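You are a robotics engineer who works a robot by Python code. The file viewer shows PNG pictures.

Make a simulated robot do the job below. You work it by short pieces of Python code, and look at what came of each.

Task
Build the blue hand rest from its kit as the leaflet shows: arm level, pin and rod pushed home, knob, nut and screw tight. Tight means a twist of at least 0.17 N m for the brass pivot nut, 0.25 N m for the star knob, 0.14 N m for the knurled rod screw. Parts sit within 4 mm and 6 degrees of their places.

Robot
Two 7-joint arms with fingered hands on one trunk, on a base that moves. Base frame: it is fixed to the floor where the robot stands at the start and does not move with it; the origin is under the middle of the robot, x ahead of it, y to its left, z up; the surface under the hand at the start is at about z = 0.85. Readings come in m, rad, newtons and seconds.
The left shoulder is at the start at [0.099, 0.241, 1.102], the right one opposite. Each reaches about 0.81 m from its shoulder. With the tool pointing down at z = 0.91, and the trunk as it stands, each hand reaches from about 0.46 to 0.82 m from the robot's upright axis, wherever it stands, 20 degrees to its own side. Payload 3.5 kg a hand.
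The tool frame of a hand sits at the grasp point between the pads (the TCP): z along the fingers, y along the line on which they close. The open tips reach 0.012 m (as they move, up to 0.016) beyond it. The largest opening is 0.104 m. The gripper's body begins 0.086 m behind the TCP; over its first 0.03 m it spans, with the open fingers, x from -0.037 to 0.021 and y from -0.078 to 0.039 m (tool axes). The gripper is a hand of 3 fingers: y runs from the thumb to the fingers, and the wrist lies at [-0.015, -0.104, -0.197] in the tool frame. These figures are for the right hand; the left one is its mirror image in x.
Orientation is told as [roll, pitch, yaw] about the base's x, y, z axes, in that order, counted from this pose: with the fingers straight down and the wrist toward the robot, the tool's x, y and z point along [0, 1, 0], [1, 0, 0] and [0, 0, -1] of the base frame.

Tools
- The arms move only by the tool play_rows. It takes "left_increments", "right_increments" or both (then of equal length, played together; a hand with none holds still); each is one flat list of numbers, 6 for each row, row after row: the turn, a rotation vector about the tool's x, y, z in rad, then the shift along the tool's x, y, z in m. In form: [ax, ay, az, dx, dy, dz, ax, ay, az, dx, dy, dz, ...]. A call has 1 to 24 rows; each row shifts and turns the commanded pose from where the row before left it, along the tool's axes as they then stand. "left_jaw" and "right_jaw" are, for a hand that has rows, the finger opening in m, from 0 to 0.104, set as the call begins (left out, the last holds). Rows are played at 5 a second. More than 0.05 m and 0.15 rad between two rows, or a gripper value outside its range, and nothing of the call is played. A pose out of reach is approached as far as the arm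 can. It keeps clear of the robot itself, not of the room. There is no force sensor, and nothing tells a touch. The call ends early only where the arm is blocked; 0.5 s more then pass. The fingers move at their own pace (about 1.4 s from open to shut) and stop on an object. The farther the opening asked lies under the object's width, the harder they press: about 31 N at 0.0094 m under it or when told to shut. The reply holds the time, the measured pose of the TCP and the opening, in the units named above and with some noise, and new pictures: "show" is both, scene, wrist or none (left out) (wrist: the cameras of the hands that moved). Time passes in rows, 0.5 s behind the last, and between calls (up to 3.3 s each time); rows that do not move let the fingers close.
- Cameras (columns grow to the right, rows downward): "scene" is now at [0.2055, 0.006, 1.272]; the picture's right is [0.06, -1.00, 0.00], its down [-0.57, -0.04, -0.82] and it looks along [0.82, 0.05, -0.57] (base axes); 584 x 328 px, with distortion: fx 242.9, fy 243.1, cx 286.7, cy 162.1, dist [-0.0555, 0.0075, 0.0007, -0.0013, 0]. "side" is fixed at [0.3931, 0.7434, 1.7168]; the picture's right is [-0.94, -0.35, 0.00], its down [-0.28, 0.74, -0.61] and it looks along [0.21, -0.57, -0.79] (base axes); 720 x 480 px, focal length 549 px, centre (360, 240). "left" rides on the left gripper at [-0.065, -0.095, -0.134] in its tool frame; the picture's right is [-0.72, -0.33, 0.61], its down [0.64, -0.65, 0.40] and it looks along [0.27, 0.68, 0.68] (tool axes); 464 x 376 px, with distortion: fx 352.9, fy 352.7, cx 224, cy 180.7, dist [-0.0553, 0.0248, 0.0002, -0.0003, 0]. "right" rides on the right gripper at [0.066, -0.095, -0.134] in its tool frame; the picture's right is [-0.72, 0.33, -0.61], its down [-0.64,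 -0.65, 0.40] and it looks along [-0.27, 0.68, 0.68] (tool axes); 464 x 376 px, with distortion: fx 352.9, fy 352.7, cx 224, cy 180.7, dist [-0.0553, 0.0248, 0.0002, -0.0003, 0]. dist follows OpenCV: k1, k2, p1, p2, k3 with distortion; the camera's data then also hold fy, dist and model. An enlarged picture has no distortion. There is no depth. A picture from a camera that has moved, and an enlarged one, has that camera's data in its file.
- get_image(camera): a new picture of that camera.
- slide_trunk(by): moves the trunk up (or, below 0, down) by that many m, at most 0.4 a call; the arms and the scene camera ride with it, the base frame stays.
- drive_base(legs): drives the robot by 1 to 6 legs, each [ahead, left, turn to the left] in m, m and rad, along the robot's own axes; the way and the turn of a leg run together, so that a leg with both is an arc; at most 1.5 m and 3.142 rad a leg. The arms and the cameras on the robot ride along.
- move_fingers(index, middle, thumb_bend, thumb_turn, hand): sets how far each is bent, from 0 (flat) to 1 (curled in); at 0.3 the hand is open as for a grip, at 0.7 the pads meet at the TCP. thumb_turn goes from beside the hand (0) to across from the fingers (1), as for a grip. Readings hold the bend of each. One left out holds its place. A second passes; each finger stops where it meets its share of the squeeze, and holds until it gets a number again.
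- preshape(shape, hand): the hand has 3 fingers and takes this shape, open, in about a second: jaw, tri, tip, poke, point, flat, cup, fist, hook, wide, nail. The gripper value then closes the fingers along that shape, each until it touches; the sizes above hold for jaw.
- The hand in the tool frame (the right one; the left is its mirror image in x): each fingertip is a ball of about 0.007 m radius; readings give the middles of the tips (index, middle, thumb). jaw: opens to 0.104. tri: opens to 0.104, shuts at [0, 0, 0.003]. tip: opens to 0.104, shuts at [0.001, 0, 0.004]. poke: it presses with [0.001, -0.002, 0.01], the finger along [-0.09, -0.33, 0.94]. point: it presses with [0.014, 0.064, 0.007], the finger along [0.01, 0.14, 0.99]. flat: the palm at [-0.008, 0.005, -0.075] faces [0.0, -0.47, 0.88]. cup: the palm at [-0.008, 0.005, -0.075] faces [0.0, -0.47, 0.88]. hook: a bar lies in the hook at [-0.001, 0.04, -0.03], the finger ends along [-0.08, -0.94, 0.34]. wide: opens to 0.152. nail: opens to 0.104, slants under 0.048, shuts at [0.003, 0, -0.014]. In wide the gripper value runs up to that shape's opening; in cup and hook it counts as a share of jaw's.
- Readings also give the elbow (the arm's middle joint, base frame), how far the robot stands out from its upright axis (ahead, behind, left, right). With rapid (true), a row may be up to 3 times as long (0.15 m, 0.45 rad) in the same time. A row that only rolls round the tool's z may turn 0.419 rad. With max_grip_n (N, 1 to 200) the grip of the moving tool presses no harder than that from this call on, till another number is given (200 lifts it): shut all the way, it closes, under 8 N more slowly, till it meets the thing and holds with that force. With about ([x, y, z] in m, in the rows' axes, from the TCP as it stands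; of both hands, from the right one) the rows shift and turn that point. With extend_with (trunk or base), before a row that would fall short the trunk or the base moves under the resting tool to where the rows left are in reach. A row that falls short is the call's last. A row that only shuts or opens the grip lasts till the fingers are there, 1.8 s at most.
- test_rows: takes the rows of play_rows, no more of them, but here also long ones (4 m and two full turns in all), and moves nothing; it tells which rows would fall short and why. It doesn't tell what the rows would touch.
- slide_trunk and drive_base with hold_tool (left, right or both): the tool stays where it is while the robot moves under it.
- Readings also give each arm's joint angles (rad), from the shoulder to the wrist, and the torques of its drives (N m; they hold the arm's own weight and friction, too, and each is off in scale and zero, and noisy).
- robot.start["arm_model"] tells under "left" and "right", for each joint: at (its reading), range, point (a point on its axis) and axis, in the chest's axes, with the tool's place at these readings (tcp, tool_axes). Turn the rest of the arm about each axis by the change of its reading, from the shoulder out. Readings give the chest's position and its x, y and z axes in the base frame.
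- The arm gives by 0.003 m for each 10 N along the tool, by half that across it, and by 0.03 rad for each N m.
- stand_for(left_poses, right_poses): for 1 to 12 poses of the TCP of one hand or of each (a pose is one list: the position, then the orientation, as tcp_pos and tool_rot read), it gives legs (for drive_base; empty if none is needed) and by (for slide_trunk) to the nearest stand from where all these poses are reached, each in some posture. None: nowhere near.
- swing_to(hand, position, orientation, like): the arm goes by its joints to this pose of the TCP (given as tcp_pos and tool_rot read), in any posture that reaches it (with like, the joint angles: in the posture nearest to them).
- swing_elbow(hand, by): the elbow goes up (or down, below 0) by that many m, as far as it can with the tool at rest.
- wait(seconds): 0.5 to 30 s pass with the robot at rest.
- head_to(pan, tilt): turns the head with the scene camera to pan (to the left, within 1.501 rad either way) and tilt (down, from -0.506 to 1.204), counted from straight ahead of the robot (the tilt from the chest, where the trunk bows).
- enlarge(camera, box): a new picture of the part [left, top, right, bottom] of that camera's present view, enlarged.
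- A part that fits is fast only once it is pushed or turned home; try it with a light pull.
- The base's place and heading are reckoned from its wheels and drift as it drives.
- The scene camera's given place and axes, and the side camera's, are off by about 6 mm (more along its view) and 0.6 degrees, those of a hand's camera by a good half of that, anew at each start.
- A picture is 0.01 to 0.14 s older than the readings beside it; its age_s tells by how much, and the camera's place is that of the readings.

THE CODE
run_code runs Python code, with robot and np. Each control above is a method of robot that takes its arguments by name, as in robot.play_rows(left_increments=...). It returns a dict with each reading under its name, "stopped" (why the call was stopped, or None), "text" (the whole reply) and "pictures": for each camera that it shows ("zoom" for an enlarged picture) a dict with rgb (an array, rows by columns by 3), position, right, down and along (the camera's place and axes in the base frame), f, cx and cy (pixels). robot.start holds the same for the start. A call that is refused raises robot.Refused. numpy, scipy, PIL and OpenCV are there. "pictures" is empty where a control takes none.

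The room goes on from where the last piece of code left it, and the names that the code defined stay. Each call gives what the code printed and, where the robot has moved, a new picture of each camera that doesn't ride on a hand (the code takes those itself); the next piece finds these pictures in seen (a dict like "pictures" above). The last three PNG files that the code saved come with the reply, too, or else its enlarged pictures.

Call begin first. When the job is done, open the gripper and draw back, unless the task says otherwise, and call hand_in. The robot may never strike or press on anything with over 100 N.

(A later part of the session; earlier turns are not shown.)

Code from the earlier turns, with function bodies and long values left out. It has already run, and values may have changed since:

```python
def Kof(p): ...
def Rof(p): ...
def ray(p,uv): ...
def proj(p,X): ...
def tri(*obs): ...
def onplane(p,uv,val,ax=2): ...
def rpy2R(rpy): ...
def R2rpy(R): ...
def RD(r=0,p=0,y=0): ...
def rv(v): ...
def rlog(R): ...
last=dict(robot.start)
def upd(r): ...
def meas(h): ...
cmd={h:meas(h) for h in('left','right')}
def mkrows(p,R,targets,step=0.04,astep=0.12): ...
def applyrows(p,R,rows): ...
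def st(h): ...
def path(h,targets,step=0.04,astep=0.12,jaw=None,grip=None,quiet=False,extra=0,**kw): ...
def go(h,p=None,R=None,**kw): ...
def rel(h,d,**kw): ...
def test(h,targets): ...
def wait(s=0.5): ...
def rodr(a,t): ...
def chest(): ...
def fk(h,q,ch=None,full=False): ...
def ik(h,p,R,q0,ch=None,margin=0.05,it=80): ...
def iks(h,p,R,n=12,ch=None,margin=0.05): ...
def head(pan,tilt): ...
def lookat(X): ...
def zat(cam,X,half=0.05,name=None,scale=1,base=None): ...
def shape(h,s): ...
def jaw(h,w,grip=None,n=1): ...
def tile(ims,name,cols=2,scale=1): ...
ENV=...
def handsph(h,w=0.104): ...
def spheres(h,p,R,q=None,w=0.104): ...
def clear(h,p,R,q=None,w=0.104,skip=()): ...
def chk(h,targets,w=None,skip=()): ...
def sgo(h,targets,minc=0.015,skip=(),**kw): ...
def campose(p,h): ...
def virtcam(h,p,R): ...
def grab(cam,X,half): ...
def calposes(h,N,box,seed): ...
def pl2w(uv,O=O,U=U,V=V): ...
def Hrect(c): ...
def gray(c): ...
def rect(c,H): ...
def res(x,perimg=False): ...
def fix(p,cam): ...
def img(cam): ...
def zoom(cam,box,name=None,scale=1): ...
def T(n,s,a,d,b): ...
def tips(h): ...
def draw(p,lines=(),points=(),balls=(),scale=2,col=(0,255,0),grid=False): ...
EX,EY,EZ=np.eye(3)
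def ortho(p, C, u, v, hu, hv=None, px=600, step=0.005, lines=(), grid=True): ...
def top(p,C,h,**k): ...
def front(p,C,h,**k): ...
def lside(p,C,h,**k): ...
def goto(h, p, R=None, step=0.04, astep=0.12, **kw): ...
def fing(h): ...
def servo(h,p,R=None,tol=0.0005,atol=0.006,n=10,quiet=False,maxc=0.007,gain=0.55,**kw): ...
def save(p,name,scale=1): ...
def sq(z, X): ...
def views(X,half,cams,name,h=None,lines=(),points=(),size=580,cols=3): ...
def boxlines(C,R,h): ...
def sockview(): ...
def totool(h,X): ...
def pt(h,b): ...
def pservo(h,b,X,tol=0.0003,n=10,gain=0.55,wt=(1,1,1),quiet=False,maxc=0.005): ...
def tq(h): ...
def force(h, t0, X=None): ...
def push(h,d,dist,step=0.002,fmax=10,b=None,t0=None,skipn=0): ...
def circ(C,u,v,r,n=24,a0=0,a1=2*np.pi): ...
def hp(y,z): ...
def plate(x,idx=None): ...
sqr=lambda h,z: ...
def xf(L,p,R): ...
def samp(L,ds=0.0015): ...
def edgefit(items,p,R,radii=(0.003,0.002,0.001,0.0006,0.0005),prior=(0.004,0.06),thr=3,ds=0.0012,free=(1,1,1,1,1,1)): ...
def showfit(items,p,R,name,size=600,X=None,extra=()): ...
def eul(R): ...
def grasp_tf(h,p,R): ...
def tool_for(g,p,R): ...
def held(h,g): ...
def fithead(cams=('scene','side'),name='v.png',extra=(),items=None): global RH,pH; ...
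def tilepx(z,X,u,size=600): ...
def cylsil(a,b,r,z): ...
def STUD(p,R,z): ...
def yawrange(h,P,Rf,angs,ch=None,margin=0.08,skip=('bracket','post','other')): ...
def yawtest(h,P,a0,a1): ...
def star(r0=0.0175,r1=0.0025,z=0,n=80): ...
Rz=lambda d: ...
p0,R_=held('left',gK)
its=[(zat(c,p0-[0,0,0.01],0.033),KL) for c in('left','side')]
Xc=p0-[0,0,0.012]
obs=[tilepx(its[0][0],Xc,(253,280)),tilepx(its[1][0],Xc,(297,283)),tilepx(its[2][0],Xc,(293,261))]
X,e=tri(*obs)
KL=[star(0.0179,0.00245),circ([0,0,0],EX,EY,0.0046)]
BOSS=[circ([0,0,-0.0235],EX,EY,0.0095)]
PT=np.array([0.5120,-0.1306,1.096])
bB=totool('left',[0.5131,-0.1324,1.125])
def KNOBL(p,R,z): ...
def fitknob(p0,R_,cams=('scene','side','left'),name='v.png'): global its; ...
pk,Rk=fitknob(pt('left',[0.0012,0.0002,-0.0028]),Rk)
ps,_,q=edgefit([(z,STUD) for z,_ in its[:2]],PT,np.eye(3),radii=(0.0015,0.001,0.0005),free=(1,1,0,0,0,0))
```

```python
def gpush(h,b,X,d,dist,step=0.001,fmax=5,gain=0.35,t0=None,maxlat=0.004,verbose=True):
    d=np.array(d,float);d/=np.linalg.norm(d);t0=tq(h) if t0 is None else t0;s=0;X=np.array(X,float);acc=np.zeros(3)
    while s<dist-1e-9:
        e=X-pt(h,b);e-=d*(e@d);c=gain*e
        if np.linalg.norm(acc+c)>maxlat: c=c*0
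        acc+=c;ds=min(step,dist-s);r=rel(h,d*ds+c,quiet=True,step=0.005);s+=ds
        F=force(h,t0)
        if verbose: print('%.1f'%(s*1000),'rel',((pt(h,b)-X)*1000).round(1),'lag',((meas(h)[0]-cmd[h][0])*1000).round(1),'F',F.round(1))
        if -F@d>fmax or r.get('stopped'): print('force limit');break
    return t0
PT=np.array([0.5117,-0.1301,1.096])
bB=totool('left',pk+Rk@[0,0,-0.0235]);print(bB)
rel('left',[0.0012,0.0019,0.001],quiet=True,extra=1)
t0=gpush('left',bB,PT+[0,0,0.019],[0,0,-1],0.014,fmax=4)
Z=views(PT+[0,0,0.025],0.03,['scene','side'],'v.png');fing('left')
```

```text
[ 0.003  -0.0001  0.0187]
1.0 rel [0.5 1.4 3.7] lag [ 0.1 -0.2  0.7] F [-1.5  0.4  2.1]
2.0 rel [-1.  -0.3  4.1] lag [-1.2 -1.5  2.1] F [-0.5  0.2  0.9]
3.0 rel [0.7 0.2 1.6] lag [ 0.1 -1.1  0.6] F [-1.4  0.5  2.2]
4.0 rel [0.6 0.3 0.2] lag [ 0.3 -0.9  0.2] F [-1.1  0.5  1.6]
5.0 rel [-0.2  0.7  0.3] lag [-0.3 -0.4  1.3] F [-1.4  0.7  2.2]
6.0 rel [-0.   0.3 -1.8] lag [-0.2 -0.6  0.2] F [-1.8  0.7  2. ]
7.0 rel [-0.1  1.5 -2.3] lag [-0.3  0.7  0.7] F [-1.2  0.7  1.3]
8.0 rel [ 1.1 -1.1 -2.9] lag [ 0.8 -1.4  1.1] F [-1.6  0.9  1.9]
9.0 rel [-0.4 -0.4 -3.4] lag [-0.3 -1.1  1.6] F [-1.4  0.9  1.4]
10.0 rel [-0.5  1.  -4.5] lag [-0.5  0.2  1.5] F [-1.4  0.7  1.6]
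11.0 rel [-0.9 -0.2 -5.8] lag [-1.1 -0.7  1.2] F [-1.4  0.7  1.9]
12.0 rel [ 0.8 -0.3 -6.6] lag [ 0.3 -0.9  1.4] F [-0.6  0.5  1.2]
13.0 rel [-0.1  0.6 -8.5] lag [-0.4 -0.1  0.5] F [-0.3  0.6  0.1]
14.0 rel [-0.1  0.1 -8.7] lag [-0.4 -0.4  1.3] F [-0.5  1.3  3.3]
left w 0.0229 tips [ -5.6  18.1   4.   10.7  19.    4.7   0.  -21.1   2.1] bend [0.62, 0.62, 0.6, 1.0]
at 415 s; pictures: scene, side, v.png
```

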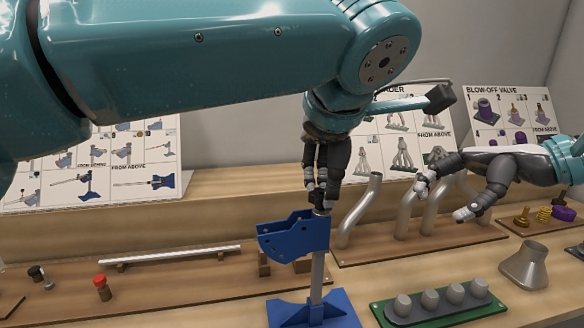

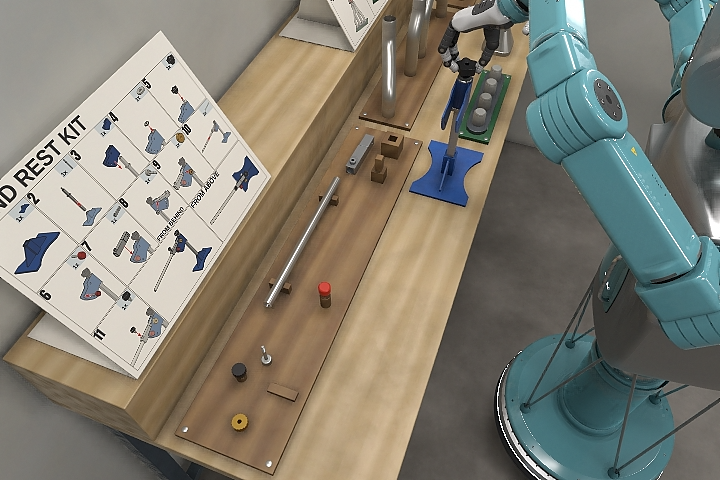

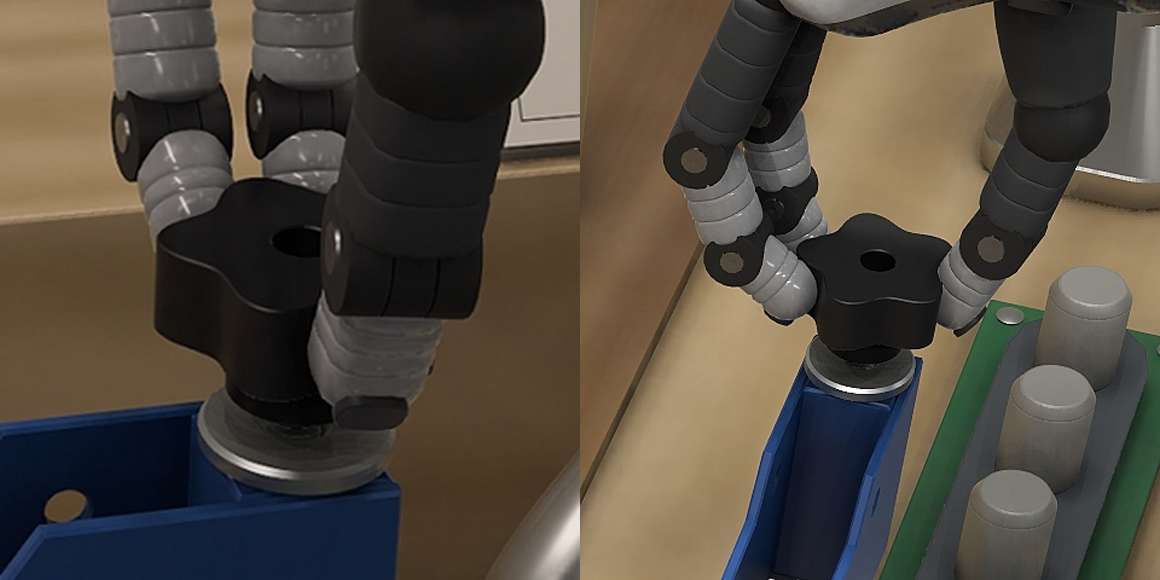

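```python
def turnabout(h,X,ax,deg,adv=0.0,stepdeg=6.0,**kw):
    # turn the commanded pose about the line through X along ax (right-handed), advancing along ax
    p,R=cmd[h];ax=np.array(ax,float);ax/=np.linalg.norm(ax);n=max(1,int(np.ceil(abs(deg)/stepdeg)));tg=[]
    for k in range(1,n+1):
        Q=rv(ax*np.radians(deg)*k/n);tg.append((X+Q@(p-X)+ax*adv*k/n,Q@R))
    return path(h,tg,astep=0.149,quiet=True,**kw)
def cpt(h,b): return cmd[h][0]+cmd[h][1]@b
push('left',[0,0,-1],0.001,0.001,fmax=6,b=bB,t0=t0)
for k in range(6):
    turnabout('left',cpt('left',bB),[0,0,-1],15,adv=0.0001,stepdeg=5)
    print(np.degrees(R2rpy(meas('left')[1])).round(1),((pt('left',bB)-PT)*1000).round(1),'lag',((meas('left')[0]-cmd['left'][0])*1000).round(1),tq('left'),np.array(last['left_fingertips'])[:,0]*1000)
Z=views(PT+[0,0,0.025],0.03,['scene','side','left'],'v.png');fing('left')
```

```text
1.0 [ 511.6 -130.  1106.3] lag [-0.4 -0.4  2.3] F [-0.1  1.3  2.7]
[ -0.3  -0.3 -15. ] [ 0.1 -0.1 10.8] lag [-0.3 -0.5  2.9] [10.36  2.56  3.26 -1.1  -0.15  0.41 -0.1 ] [-5.6 10.7 -0.3]
[ -0.1  -0.3 -30. ] [ 0.3 -2.5 10.2] lag [-0.1 -3.   2.3] [10.89  1.62  3.3  -0.49  0.21  0.45 -0.07] [-5.6 10.7 -0.3]
[ -0.1  -0.3 -45.1] [ 0.  -1.  11.4] lag [-0.4 -1.5  3.6] [11.46  0.94  3.76 -0.68  0.15  0.51 -0.07] [-5.6 10.7 -0.3]
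[ -0.4  -0.4 -59.9] [-0.9 -0.2  9.6] lag [-1.2 -0.6  2. ] [11.95 -0.05  3.56 -0.38  0.11  0.31 -0.07] [-5.6 10.7 -0.3]
[ -0.1  -0.4 -75.5] [-0.   0.2 10.6] lag [-0.3 -0.2  3. ] [12.6   0.19  3.67 -0.13  0.24  0.24 -0.11] [-5.6 10.7 -0.3]
[  0.2  -0.6 -90.1] [-0.5 -0.6 11. ] lag [-0.9 -1.   3.5] [12.24  1.13  2.71  0.01  0.12  0.07 -0.14] [-5.6 10.7 -0.3]
left w 0.023 tips [ -5.6  18.1   4.   10.7  19.    4.7  -0.3 -20.7   3. ] bend [0.62, 0.62, 0.6, 1.0]
at 421 s; pictures: scene, side, v.png
```

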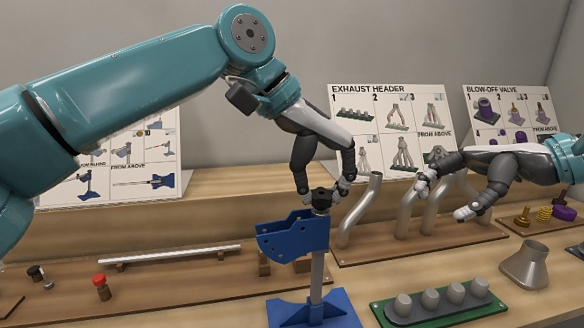

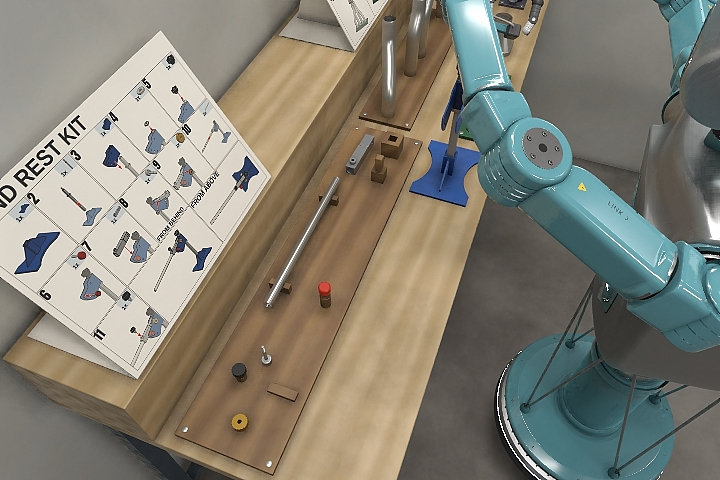

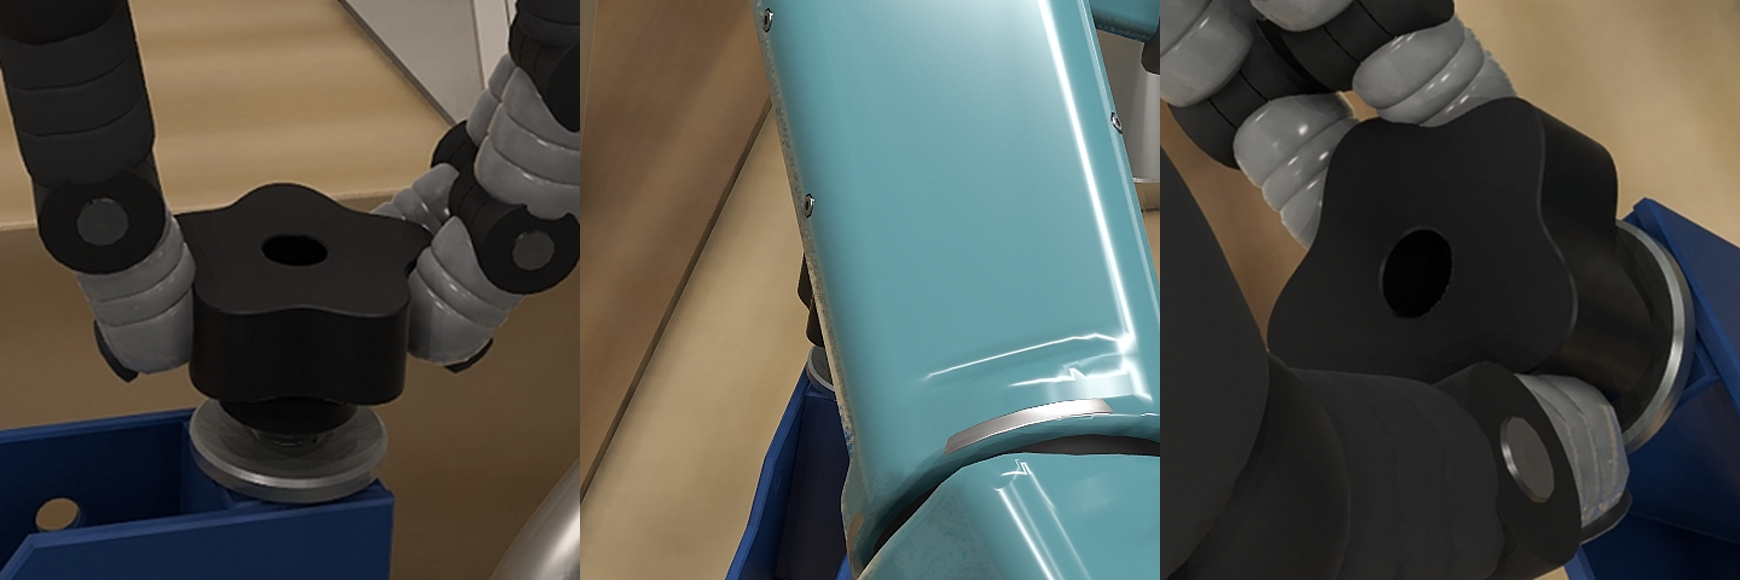

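```python
rel('left',[0,0,0.002],quiet=True)
jaw('left',0.056,grip=200);wait(0.7)
rel('left',[0,0,0.05],step=0.012,quiet=True)
sgo('left',[(np.array([0.52,0.05,1.17]),RD(0,0,-45)),(np.array([0.52,0.32,1.08]),RD(0,-10,0)),(np.array([0.45,0.48,1.02]),RD(0,-10,0))])
wait(0.5)
pk,Rk=fitknob(np.array([0.512,-0.1305,1.1300]),Rz(-87),cams=('scene','side'))
```

```text
left pos [0.4502 0.4791 1.0195] rpy [ -0.3 -10.1  -0.1] err mm [ 0.2 -0.9 -0.5] deg [-0.3 -0.1 -0.1] w 0.055 q [ 2.54  1.82 -1.82  2.07  1.43 -1.27  0.27]
knob [ 0.512  -0.1305  1.13  ] [ 0.5118 -0.13    1.1285] [ -0.27  -0.98 -86.11] (200, 0.14)
at 430 s; pictures: scene, side, v.png
```

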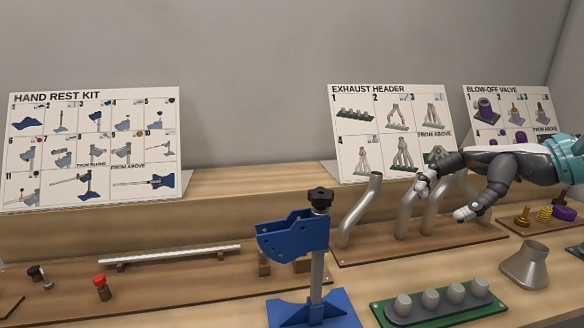

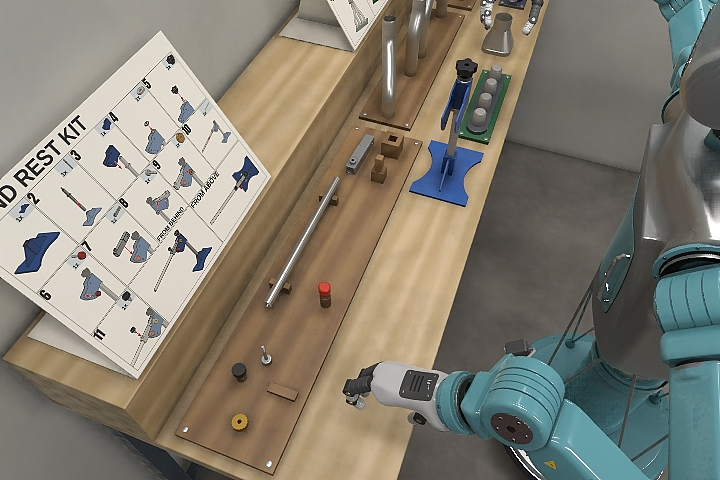

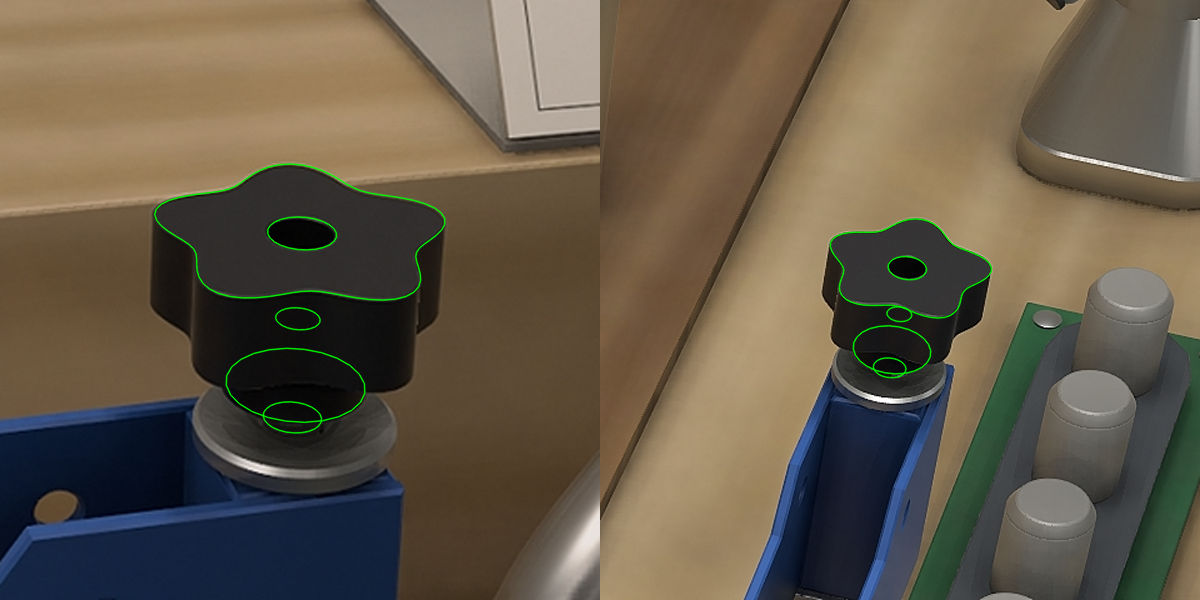

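```python
ENV['bracket']=([0.490,-0.152,1.02],[0.533,-0.033,1.13])
jaw('right',0.054,grip=200)
bKr=np.array([-0.0015,0,0.0037])
def kpose(yaw,zt,dz=0):
    R=RD(0,0,yaw);return np.array([pk[0],pk[1],zt-0.007+dz])-R@bKr,R
way=[(np.array([0.50,-0.22,1.2]),RD(20,0,50)),kpose(58,1.1285,0.06)]
if sgo('right',way):
    print(test('right',[kpose(a,1.1285,0.06) for a in(90,130)]+[kpose(a,1.1285) for a in(130,100,70,40,10,-20,-50,-70,-86)]))
```

```text
right pos [ 0.509  -0.1287  1.1848] rpy [ 0.1  0.2 58.1] err mm [-1.5  0.5 -0.4] deg [-0.2  0.2  0.1] w 0.0534 q [ 2.13  0.62 -1.09  1.51  1.84 -1.61  0.04]
every row is in reach
right fingertips at the last pose, as now bent (base frame): [[0.521, -0.162, 1.121], [0.504, -0.164, 1.121], [0.51, -0.094, 1.122]]
at 434 s; pictures: scene, side
```

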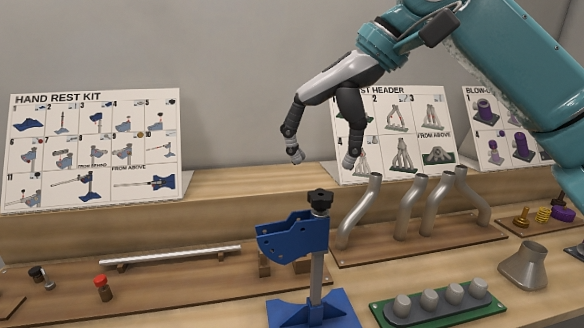

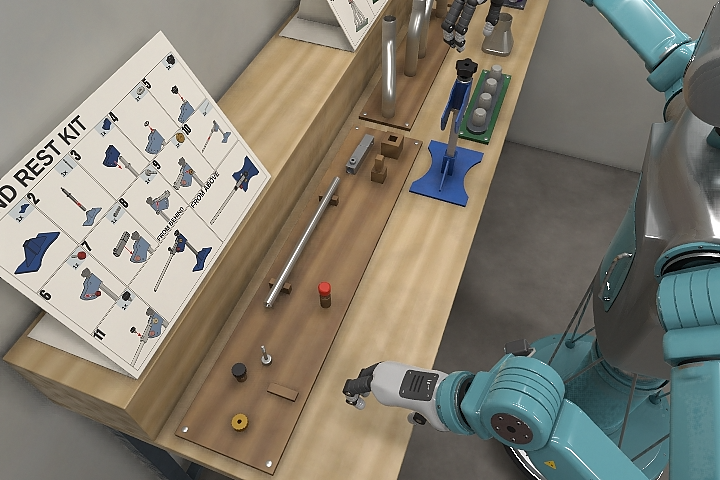

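```python
path('right',[kpose(a,1.1285,0.06) for a in(90,130)],quiet=True)
go('right',*kpose(130,1.1285),step=0.01);servo('right',*kpose(130,1.1285),n=5)
def wrench(h,dt,X):
    p,R,P,A=fk(h,last[h+'_joint angles'],full=True)
    J=np.hstack([np.cross(A,X-P),A]);W=1/np.array([0.8,0.8,0.5,0.4,0.1,0.08,0.03])
    M=np.vstack([J*W[:,None],np.diag([1/10]*3+[1/0.15,1/0.15,1/0.15])*0.5])
    return -np.linalg.lstsq(M,np.r_[dt*W,np.zeros(6)],rcond=None)[0]
def dflx(h): t=np.array(last[h+'_fingertips'])[:,0]*1000;return t
def stroke(h,b,ax,n,deg,adv=0.0,base=None,tmax=0.2,dmax=99,verbose=True):
    log=[];d0=dflx(h);ax=np.array(ax,float)
    for k in range(n):
        r=turnabout(h,cpt(h,b),ax,deg,adv=adv,stepdeg=6);t=tq(h);log.append(t)
        d=dflx(h)-d0;tw=d[0]*0.65+d[1]*0.35-d[2]
        w=wrench(h,t-base[k],pt(h,b)) if base is not None else np.zeros(6)
        lag=np.degrees(rlog(cmd[h][1]@meas(h)[1].T))@ax
        if verbose: print(k,'lag deg %.2f'%lag,'pos',((meas(h)[0]-cmd[h][0])*1000).round(1),'t7 %.2f'%t[6],'F',w[:3].round(1),'twist %.3f'%(-w[3:]@ax),'defl',d.round(1))
        if -w[3:]@ax>tmax or abs(tw)>dmax or r.get('stopped'): print('tight?',k);return log,k+1,True
    return log,n,False
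baseK,_,_=stroke('right',bKr,[0,0,-1],12,12,verbose=False);print(np.array(baseK))
turnabout('right',cpt('right',bKr),[0,0,1],144,stepdeg=8);servo('right',*kpose(130,1.1285),n=5)
jaw('right',0.0,grip=20);wait(0.5);fing('right');rel('right',[0,0,-0.0015],quiet=True)
lg,k,tight=stroke('right',bKr,[0,0,-1],12,12,adv=0.00005,base=baseK)
jaw('right',0.054,grip=200);wait(0.5)
pk,Rk=fitknob(np.array([0.5118,-0.130,1.128]),Rz(-86),cams=('scene','side'))
```

```text
right pos [ 0.5091 -0.1293  1.1242] rpy [ -0.2   0.2 130.1] err mm [-1.5  1.7 -1. ] deg [-0.  -0.2  0.1] w 0.0534 q [ 2.31  0.39 -1.76  1.    2.63 -1.84 -1.48]
right at [ 0.5111 -0.1317  1.1256] off mm [ 0.48 -0.7   0.4 ] deg [ 0.01  0.16 -0.34] cmd off [ 1.5 -0.9  1.3] n 4
[[14.63 -1.38  4.87 -1.04  0.68  0.2   0.16]
 [14.27 -1.44  5.01 -1.01  0.63  0.18  0.07]
 [13.22 -0.99  5.   -0.68  0.45  0.45  0.13]
 [12.69 -1.23  5.47 -0.93  0.36  0.5   0.13]
 [12.67 -1.48  5.14 -1.36  0.24  0.62  0.16]
 [11.73 -2.77  4.86 -2.01  0.28  0.52  0.14]
 [11.8  -2.57  4.67 -1.97 -0.02  0.67  0.13]
 [11.03 -2.55  4.59 -2.1  -0.07  0.66  0.07]
 [10.98 -2.38  4.64 -2.29 -0.26  0.52  0.07]
 [11.47 -1.74  4.63 -2.29 -0.36  0.42  0.07]
 [11.41 -1.42  4.57 -1.94 -0.43  0.29  0.12]
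 [11.64 -0.95  4.22 -2.58 -0.45  0.12  0.07]]
right at [ 0.5105 -0.1298  1.1254] off mm [-0.12  1.2   0.2 ] deg [-0.16  0.01  0.  ] cmd off [ 1.5 -0.7  1.1] n 4
right w 0.0263 tips [  7.3  20.4   4.  -11.   17.2   3.6  -0.1 -20.8   3. ] bend [0.6, 0.62, 0.59, 1.0]
0 lag deg -0.01 pos [-0.7  1.5  0.7] t7 0.13 F [ 1.  -1.7  4.5] twist 0.204 defl [0. 0. 0.]
tight? 0
knob [ 0.5118 -0.13    1.128 ] [ 0.5117 -0.1298  1.1284] [   0.02   -0.85 -100.1 ] (166, 0.15)
at 464 s; pictures: scene, side, v.png
```

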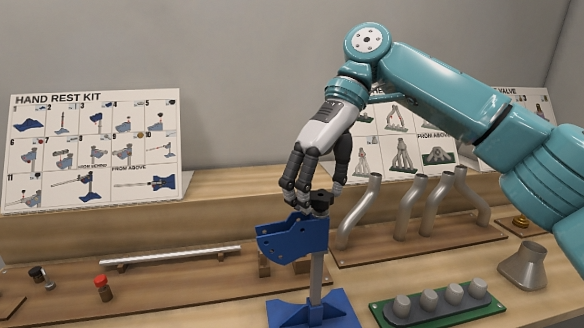

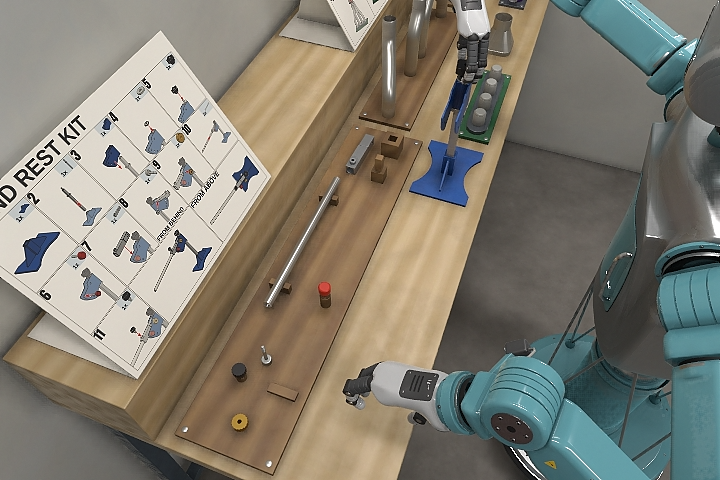

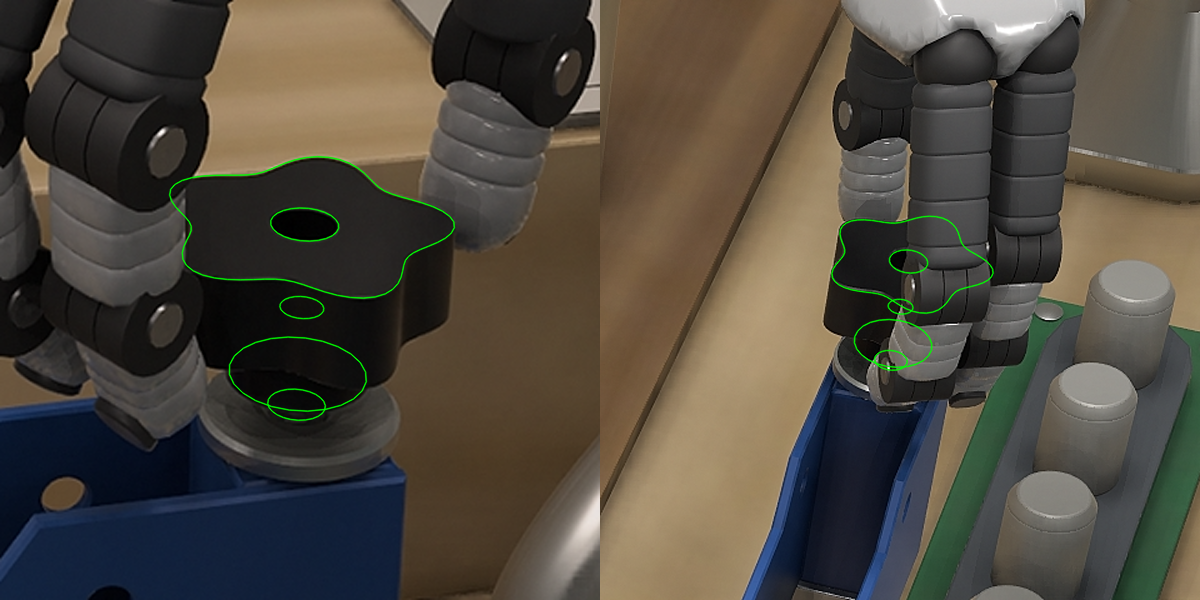

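```python
def stroke(h,b,ax,n,deg,adv=0.0,base=None,tmax=0.15,dmax=4,verbose=True):
    log=[];d0=dflx(h);ax=np.array(ax,float);s=''
    for k in range(n):
        r=turnabout(h,cpt(h,b),ax,deg,adv=adv,stepdeg=6);t=tq(h);log.append(t)
        d=dflx(h)-d0;tw=d[0]*0.65+d[1]*0.35-d[2]
        d7=(t[6]-(base[min(k,len(base)-1)][6] if np.ndim(base)>0 else base))*(1 if h=='right' else -1) if base is not None else 0
        lag=np.degrees(rlog(cmd[h][1]@meas(h)[1].T))@ax
        s+='[%d %.2f %.1f %.1f %.1f] '%(k,d7,tw,lag,((cmd[h][0]-meas(h)[0])@ax)*1000)
        if abs(d7)>tmax or abs(tw)>dmax or r.get('stopped'):
            if verbose: print(s)
            print('resistance at',k);return log,k+1,True
    if verbose: print(s)
    return log,n,False
def knobcycle(grip=20,**kw):
    global pk,Rk
    a=eul(Rk)[2];a=a+72*np.floor((134-a)/72)
    y=np.degrees(R2rpy(cmd['right'][1]))[2]
    path('right',[kpose(b,pk[2]) for b in np.linspace(y,a,max(2,int(abs(a-y)/8)+2))[1:]],quiet=True,astep=0.149);servo('right',*kpose(a,pk[2]),n=4,tol=0.0008,quiet=True)
    jaw('right',0.0,grip=grip);wait(0.5);rel('right',[0,0,-0.001],quiet=True)
    n=int((a+20)/12)
    lg,k,tight=stroke('right',bKr,[0,0,-1],n,12,adv=0.00005,base=0.11,**kw)
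    if not tight:
        jaw('right',0.054,grip=200);wait(0.5)
        pk,Rk=fitknob(pk-[0,0,0.0005],Rz((a-12*k+36)%72-36),cams=('scene','side'))
    return tight
for i in range(3):
    if knobcycle(): break
```

```text
[0 0.04 0.0 -0.1 0.4] [1 -0.01 0.5 -0.1 0.4] [2 0.03 0.5 0.3 -0.3] [3 0.02 0.5 -0.1 -0.3] [4 0.06 0.5 0.0 -0.0] [5 0.00 0.5 0.1 -0.1] [6 0.06 -1.3 0.1 0.8] [7 0.07 0.2 0.1 0.5] [8 0.08 0.1 0.1 0.6] [9 0.01 0.1 0.1 -0.7] [10 0.00 0.1 -0.2 -0.6] 
knob [ 0.5117 -0.1298  1.1279] [ 0.5118 -0.1301  1.1281] [ -0.66  -0.39 -17.17] (170, 0.13)
[0 -0.01 0.0 0.1 -0.6] [1 0.01 -1.7 0.3 -0.7] [2 0.08 -1.0 -0.1 0.6] [3 0.07 -1.2 0.0 0.5] [4 0.04 -2.8 0.1 0.4] [5 0.10 -1.8 0.2 1.1] [6 0.12 -0.5 0.2 1.2] [7 0.12 -0.5 -0.2 1.2] [8 0.18 -0.5 -0.1 1.7] 
resistance at 8
at 496 s; pictures: scene, side, v.png
```

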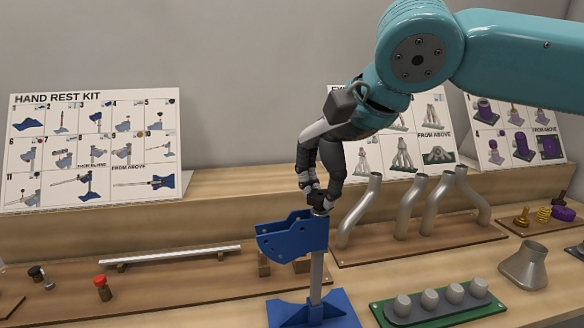

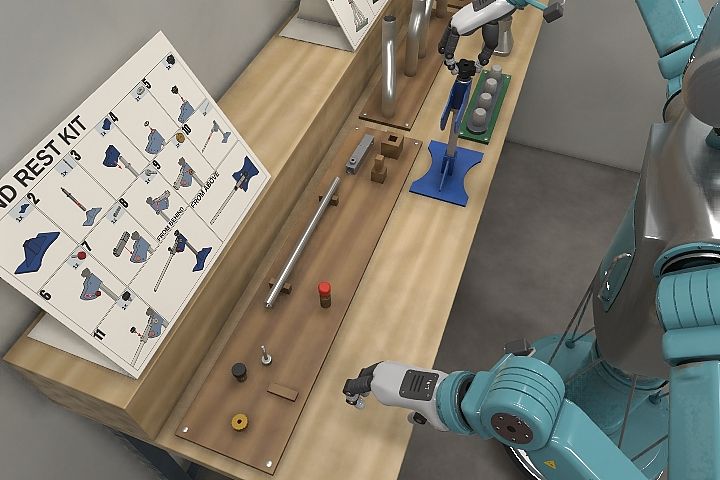

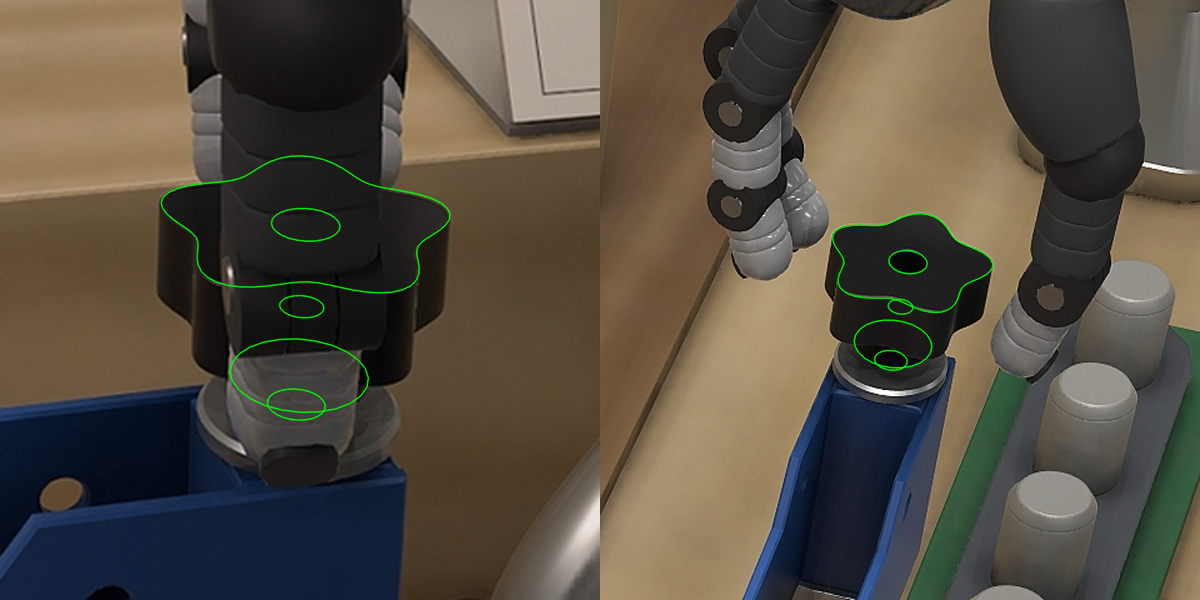

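```python
def knobrelease():
    global pk,Rk
    jaw('right',0.054,grip=200);wait(0.5);y=np.degrees(R2rpy(cmd['right'][1]))[2]
    pk,Rk=fitknob(pk-[0,0,0.0003],Rz((y+36)%72-36),cams=('scene','side'))
knobrelease()
for i in range(3):
    if knobcycle(tmax=0.26,dmax=4.5): break
```

```text
knob [ 0.5118 -0.1301  1.1278] [ 0.5115 -0.1299  1.1277] [-0.75  0.   17.98] (207, 0.13)
[0 0.04 0.2 0.3 2.7] [1 0.07 -0.3 0.3 1.0] [2 0.08 -0.3 0.2 1.5] [3 0.11 -1.7 0.1 1.3] [4 0.12 -1.7 0.1 1.7] [5 0.15 -1.5 0.1 1.7] [6 0.18 -1.5 0.2 1.5] [7 0.17 -1.5 0.1 1.5] [8 0.17 -1.5 0.3 2.8] 
knob [ 0.5115 -0.1299  1.1272] [ 0.5117 -0.1301  1.1272] [ -0.63  -0.13 -18.97] (171, 0.15)
[0 0.02 2.9 0.1 2.3] [1 0.01 2.5 -0.0 1.8] [2 0.04 0.3 -0.0 2.4] [3 0.05 0.3 0.1 2.5] [4 0.05 0.3 0.1 2.4] [5 0.08 0.3 0.4 1.2] [6 0.01 0.3 -0.1 2.1] [7 0.03 0.3 0.0 2.1] [8 0.04 0.3 -0.1 2.1] [9 0.08 0.3 0.1 2.4] [10 -0.01 -0.0 0.4 2.2] [11 0.09 1.3 0.1 2.2] 
knob [ 0.5117 -0.1301  1.1267] [ 0.5119 -0.1301  1.1268] [ -0.61  -0.05 -18.6 ] (164, 0.14)
[0 -0.03 0.6 0.1 2.4] [1 0.06 0.6 0.3 2.5] [2 0.02 0.6 0.2 2.4] [3 0.07 0.6 0.0 2.7] [4 0.11 1.7 0.1 2.8] [5 0.10 1.7 0.1 2.5] [6 0.07 1.7 0.2 2.6] [7 0.15 0.5 0.3 1.9] [8 0.17 1.6 0.2 1.9] [9 0.19 0.8 0.0 1.8] [10 0.20 0.8 0.1 1.9] [11 0.20 0.8 0.2 2.4] 
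knob [ 0.5119 -0.1301  1.1263] [ 0.5119 -0.1301  1.1263] [ -0.57  -0.22 -19.75] (166, 0.14)
at 554 s; pictures: scene, side, v.png
```

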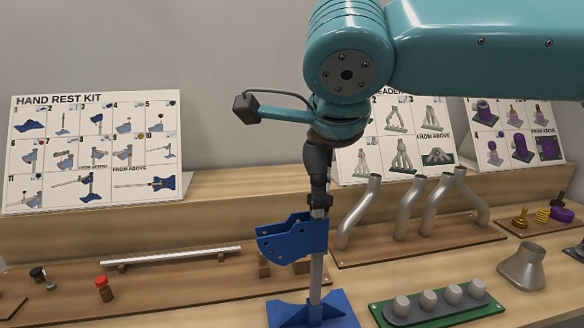

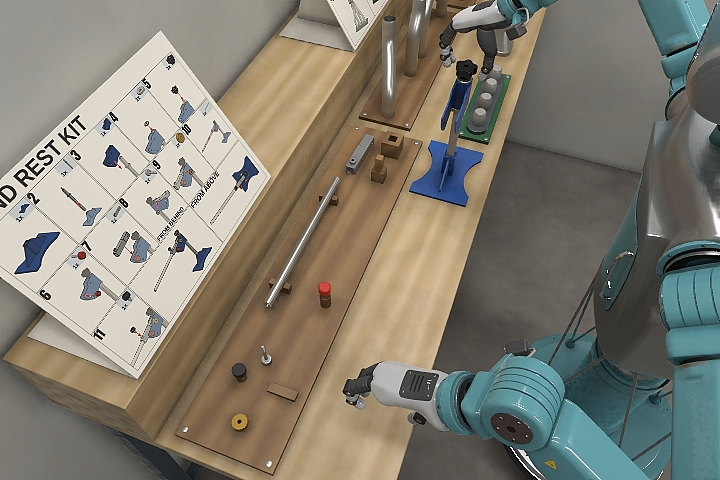

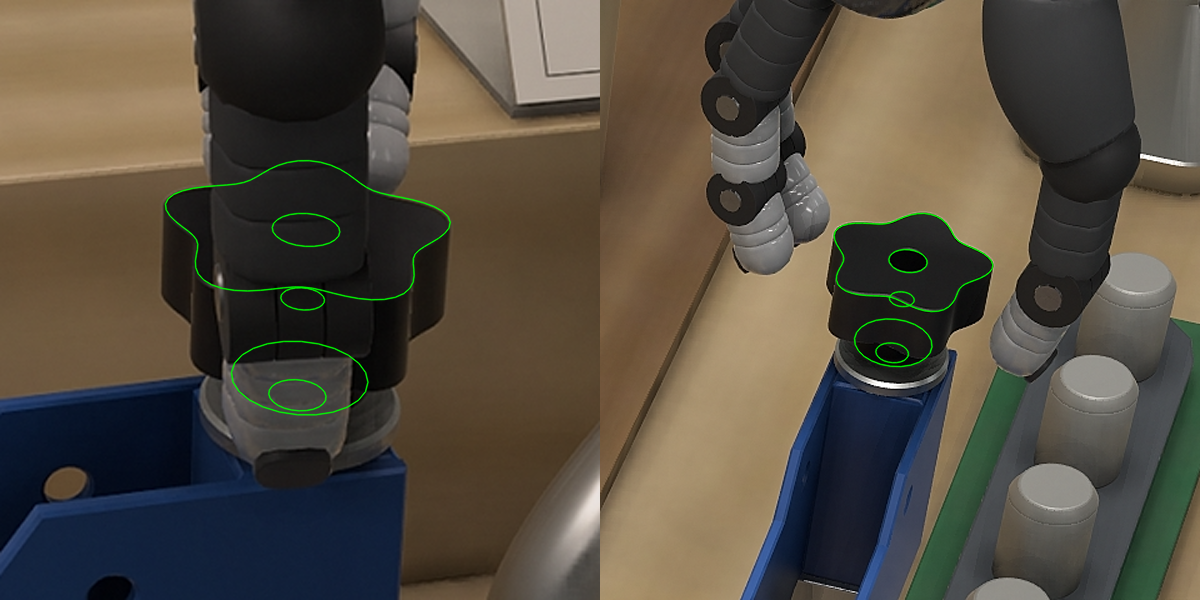

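```python
for i in range(6):
    if knobcycle(tmax=0.28,dmax=5.5): break
fing('right');st('right')
Z=views(PT+[0,0,0.015],0.035,['scene','side','right'],'w.png')
```

```text
[0 -0.04 0.2 0.2 4.5] [1 0.03 0.2 0.2 2.5] [2 0.05 0.2 0.2 3.4] [3 0.09 0.2 0.2 3.2] [4 0.13 -0.8 0.2 3.4] [5 0.17 -0.9 0.0 3.3] [6 0.17 -0.9 0.1 3.3] [7 0.23 -0.4 0.1 3.3] [8 0.25 -0.3 -0.1 3.3] [9 0.21 -0.3 -0.1 2.0] [10 0.24 -3.1 -0.0 2.0] [11 0.20 -3.1 -0.1 2.8] 
knob [ 0.5119 -0.1301  1.1258] [ 0.5116 -0.1302  1.1256] [ -0.67  -0.28 -22.14] (163, 0.15)
servo: correction too large [-0.0009 -0.002  -0.0001]
[0 0.03 0.0 0.5 3.4] [1 0.02 0.0 0.3 3.5] [2 0.04 0.0 0.2 3.1] [3 -0.03 0.0 0.3 3.6] [4 0.06 0.0 -0.1 3.4] [5 -0.02 0.0 0.1 4.5] [6 0.09 -1.7 0.2 4.3] [7 0.13 -1.7 0.2 4.4] [8 0.19 -0.9 0.1 3.5] [9 0.10 -0.1 0.0 3.7] [10 0.09 -0.1 0.3 4.2] 
knob [ 0.5116 -0.1302  1.1251] [ 0.5117 -0.13    1.1253] [ -0.79   0.03 -10.41] (165, 0.13)
servo: correction too large [-0.0012 -0.0023 -0.0014]
[0 0.01 2.1 0.4 3.9] [1 0.08 2.1 -0.1 3.8] [2 0.06 -0.3 0.4 3.8] [3 0.09 0.6 0.2 5.0] [4 0.12 0.6 0.0 4.9] [5 0.14 0.6 0.3 5.0] [6 0.19 0.9 0.3 3.5] [7 0.25 1.5 0.3 3.5] [8 0.29 1.5 -0.2 3.6] 
resistance at 8
right w 0.0222 tips [  7.1  18.4   4.1  -9.7  16.7   3.5  -0.3 -22.3   2.9] bend [0.62, 0.63, 0.59, 1.0]
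right pos [ 0.5115 -0.1276  1.1221] rpy [-0.2  0.1 25.2] err mm [0.9 7.  3.6] deg [-0.2 -0.  -0.2] w 0.0222 q [ 2.45  0.74 -1.67  1.86  1.72 -1.27  0.73]
at 608 s; pictures: scene, side, v.png, w.png
```

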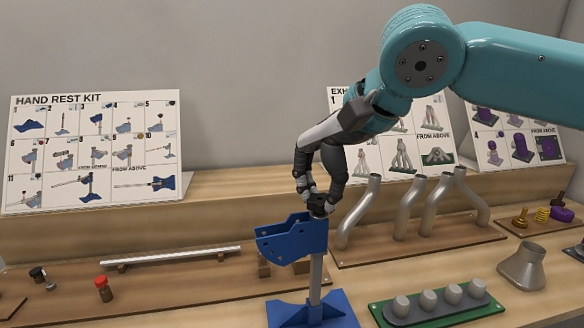

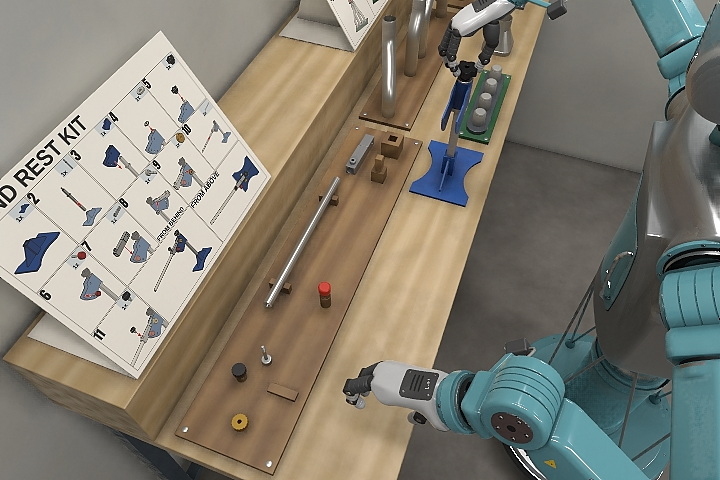

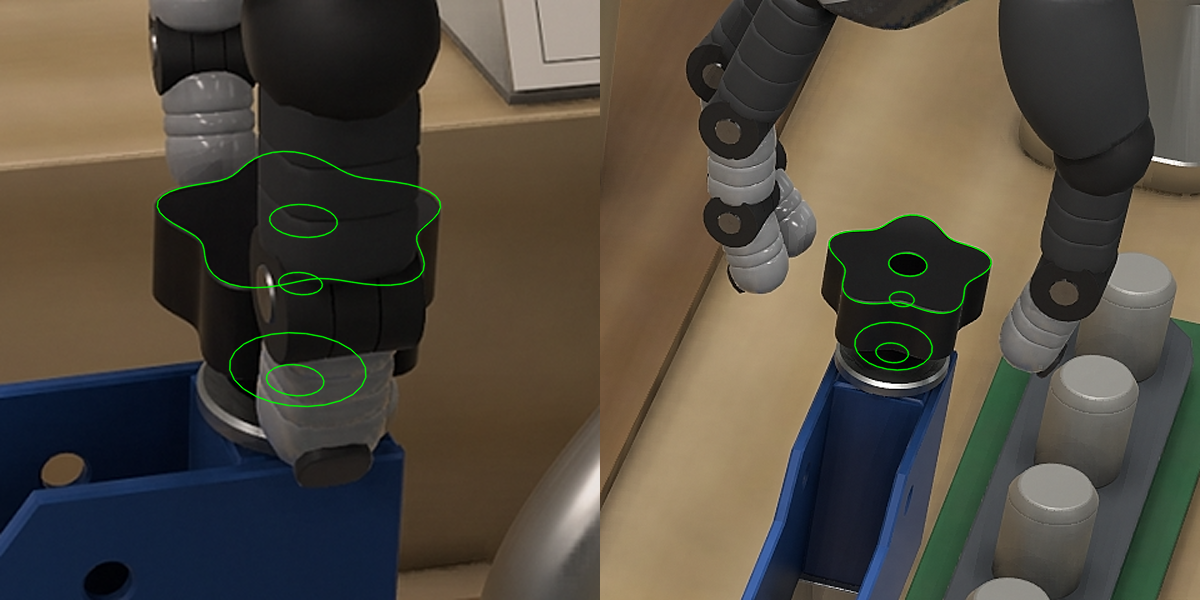

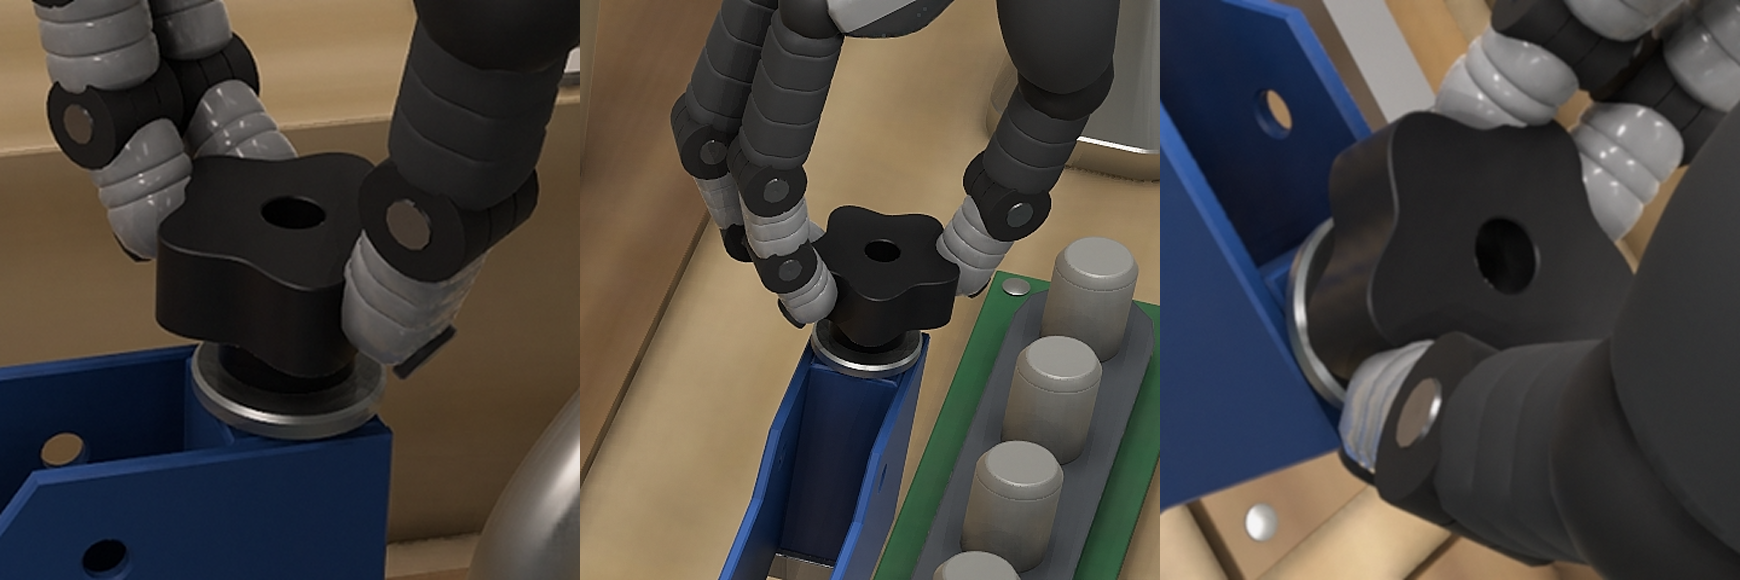

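```python
knobrelease();print(last['robot x, y, heading'],last['chest position']);st('right')
def sync(h): cmd[h]=meas(h)
def stroke(h,b,X,ax,n,deg,adv=0.0,base=0.1,tmax=0.15,dmax=4,verbose=True,gain=0.4):
    log=[];d0=dflx(h);ax=np.array(ax,float);s=''
    for k in range(n):
        e=X-pt(h,b);e-=ax*(e@ax);c=np.clip(gain*e,-0.001,0.001)
        p,R=cmd[h];Xc=cpt(h,b);m=max(1,int(np.ceil(abs(deg)/6)))
        tg=[(Xc+rv(ax*np.radians(deg)*j/m)@(p-Xc)+(ax*adv+c)*j/m,rv(ax*np.radians(deg)*j/m)@R) for j in range(1,m+1)]
        r=path(h,tg,astep=0.149,quiet=True);t=tq(h);log.append(t)
        d=dflx(h)-d0;tw=d[0]*0.65+d[1]*0.35-d[2];d7=t[6]-base
        e=pt(h,b)-X;e-=ax*(e@ax)
        s+='[%d t%.2f f%.1f e%.1f] '%(k,d7,tw,np.linalg.norm(e)*1000)
        if abs(d7)>tmax or abs(tw)>dmax or r.get('stopped'):
            if verbose: print(s)
            print('resistance at',k);return log,k+1,True
    if verbose: print(s)
    return log,n,False
def knobcycle(grip=20,**kw):
    global pk,Rk
    sync('right')
    a=eul(Rk)[2];a=a+72*np.floor((134-a)/72)
    y=np.degrees(R2rpy(cmd['right'][1]))[2]
    path('right',[kpose(b,pk[2]) for b in np.linspace(y,a,max(2,int(abs(a-y)/8)+2))[1:]],quiet=True,astep=0.149);servo('right',*kpose(a,pk[2]),n=4,tol=0.0008,quiet=True)
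    jaw('right',0.0,grip=grip);wait(0.5);rel('right',[0,0,-0.0005],quiet=True)
    n=int((a+20)/12)
    lg,k,tight=stroke('right',bKr,pk.copy(),[0,0,-1],n,12,adv=0.00005,base=0.11,**kw)
    if not tight: knobrelease()
    return tight
for i in range(4):
    if knobcycle(tmax=0.22,dmax=5.5): break
fing('right');st('right')
```

```text
knob [ 0.5117 -0.13    1.125 ] [ 0.5119 -0.1298  1.125 ] [-0.8   0.14 25.45] (202, 0.13)
[0.0011, 0.003, 0.004] [0.0792, 0.0, 1.1105]
right pos [ 0.5117 -0.1261  1.1232] rpy [-0.2  0.1 25.3] err mm [1.1 8.5 4.7] deg [-0.2  0.  -0. ] w 0.0541 q [ 2.45  0.74 -1.67  1.86  1.72 -1.27  0.74]
[0 t0.02 f-0.2 e0.1] [1 t0.02 f-1.3 e0.3] [2 t0.01 f-1.1 e0.7] [3 t0.06 f-0.7 e0.4] [4 t0.05 f-0.7 e0.8] [5 t0.05 f-1.1 e0.9] [6 t0.05 f-1.1 e0.8] [7 t0.06 f0.1 e1.6] [8 t0.07 f-1.0 e1.4] 
knob [ 0.5119 -0.1298  1.1247] [ 0.5118 -0.1301  1.1245] [ -0.78  -0.14 -11.4 ] (162, 0.12)
[0 t0.05 f0.9 e0.4] [1 t0.07 f0.9 e0.6] [2 t0.02 f-0.2 e0.6] [3 t-0.01 f-0.2 e0.7] [4 t0.09 f-0.2 e0.6] [5 t0.04 f0.3 e0.6] [6 t0.05 f0.3 e0.8] [7 t0.09 f-0.9 e0.5] [8 t0.07 f0.7 e0.5] [9 t0.09 f0.7 e0.2] [10 t0.05 f0.7 e0.2] [11 t0.06 f0.7 e0.1] 
knob [ 0.5118 -0.1301  1.1242] [ 0.5117 -0.1302  1.1241] [ -0.71   0.08 -12.29] (156, 0.13)
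[0 t0.05 f1.6 e0.4] [1 t0.05 f0.6 e1.5] [2 t-0.04 f-0.7 e1.9] [3 t0.08 f-0.7 e1.4] [4 t0.02 f-0.7 e0.3] [5 t0.09 f-0.7 e0.7] [6 t0.08 f-0.7 e0.7] [7 t0.13 f0.3 e0.6] [8 t0.16 f0.3 e0.2] [9 t0.17 f1.5 e0.1] [10 t0.14 f1.1 e0.7] [11 t0.24 f1.1 e0.2] 
resistance at 11
right w 0.0209 tips [  5.9  19.1   3.9 -12.4  19.2   4.   -1.9 -19.5   2.7] bend [0.61, 0.61, 0.62, 1.0]
right pos [ 0.512  -0.129   1.1212] rpy [  0.2   0.6 -12.3] err mm [-0.  -0.9  1.3] deg [ 0.3  0.1 -0.1] w 0.0209 q [ 2.64  0.54 -1.88  1.85  1.66 -1.45  1.45]
at 664 s; pictures: scene, side, v.png
```

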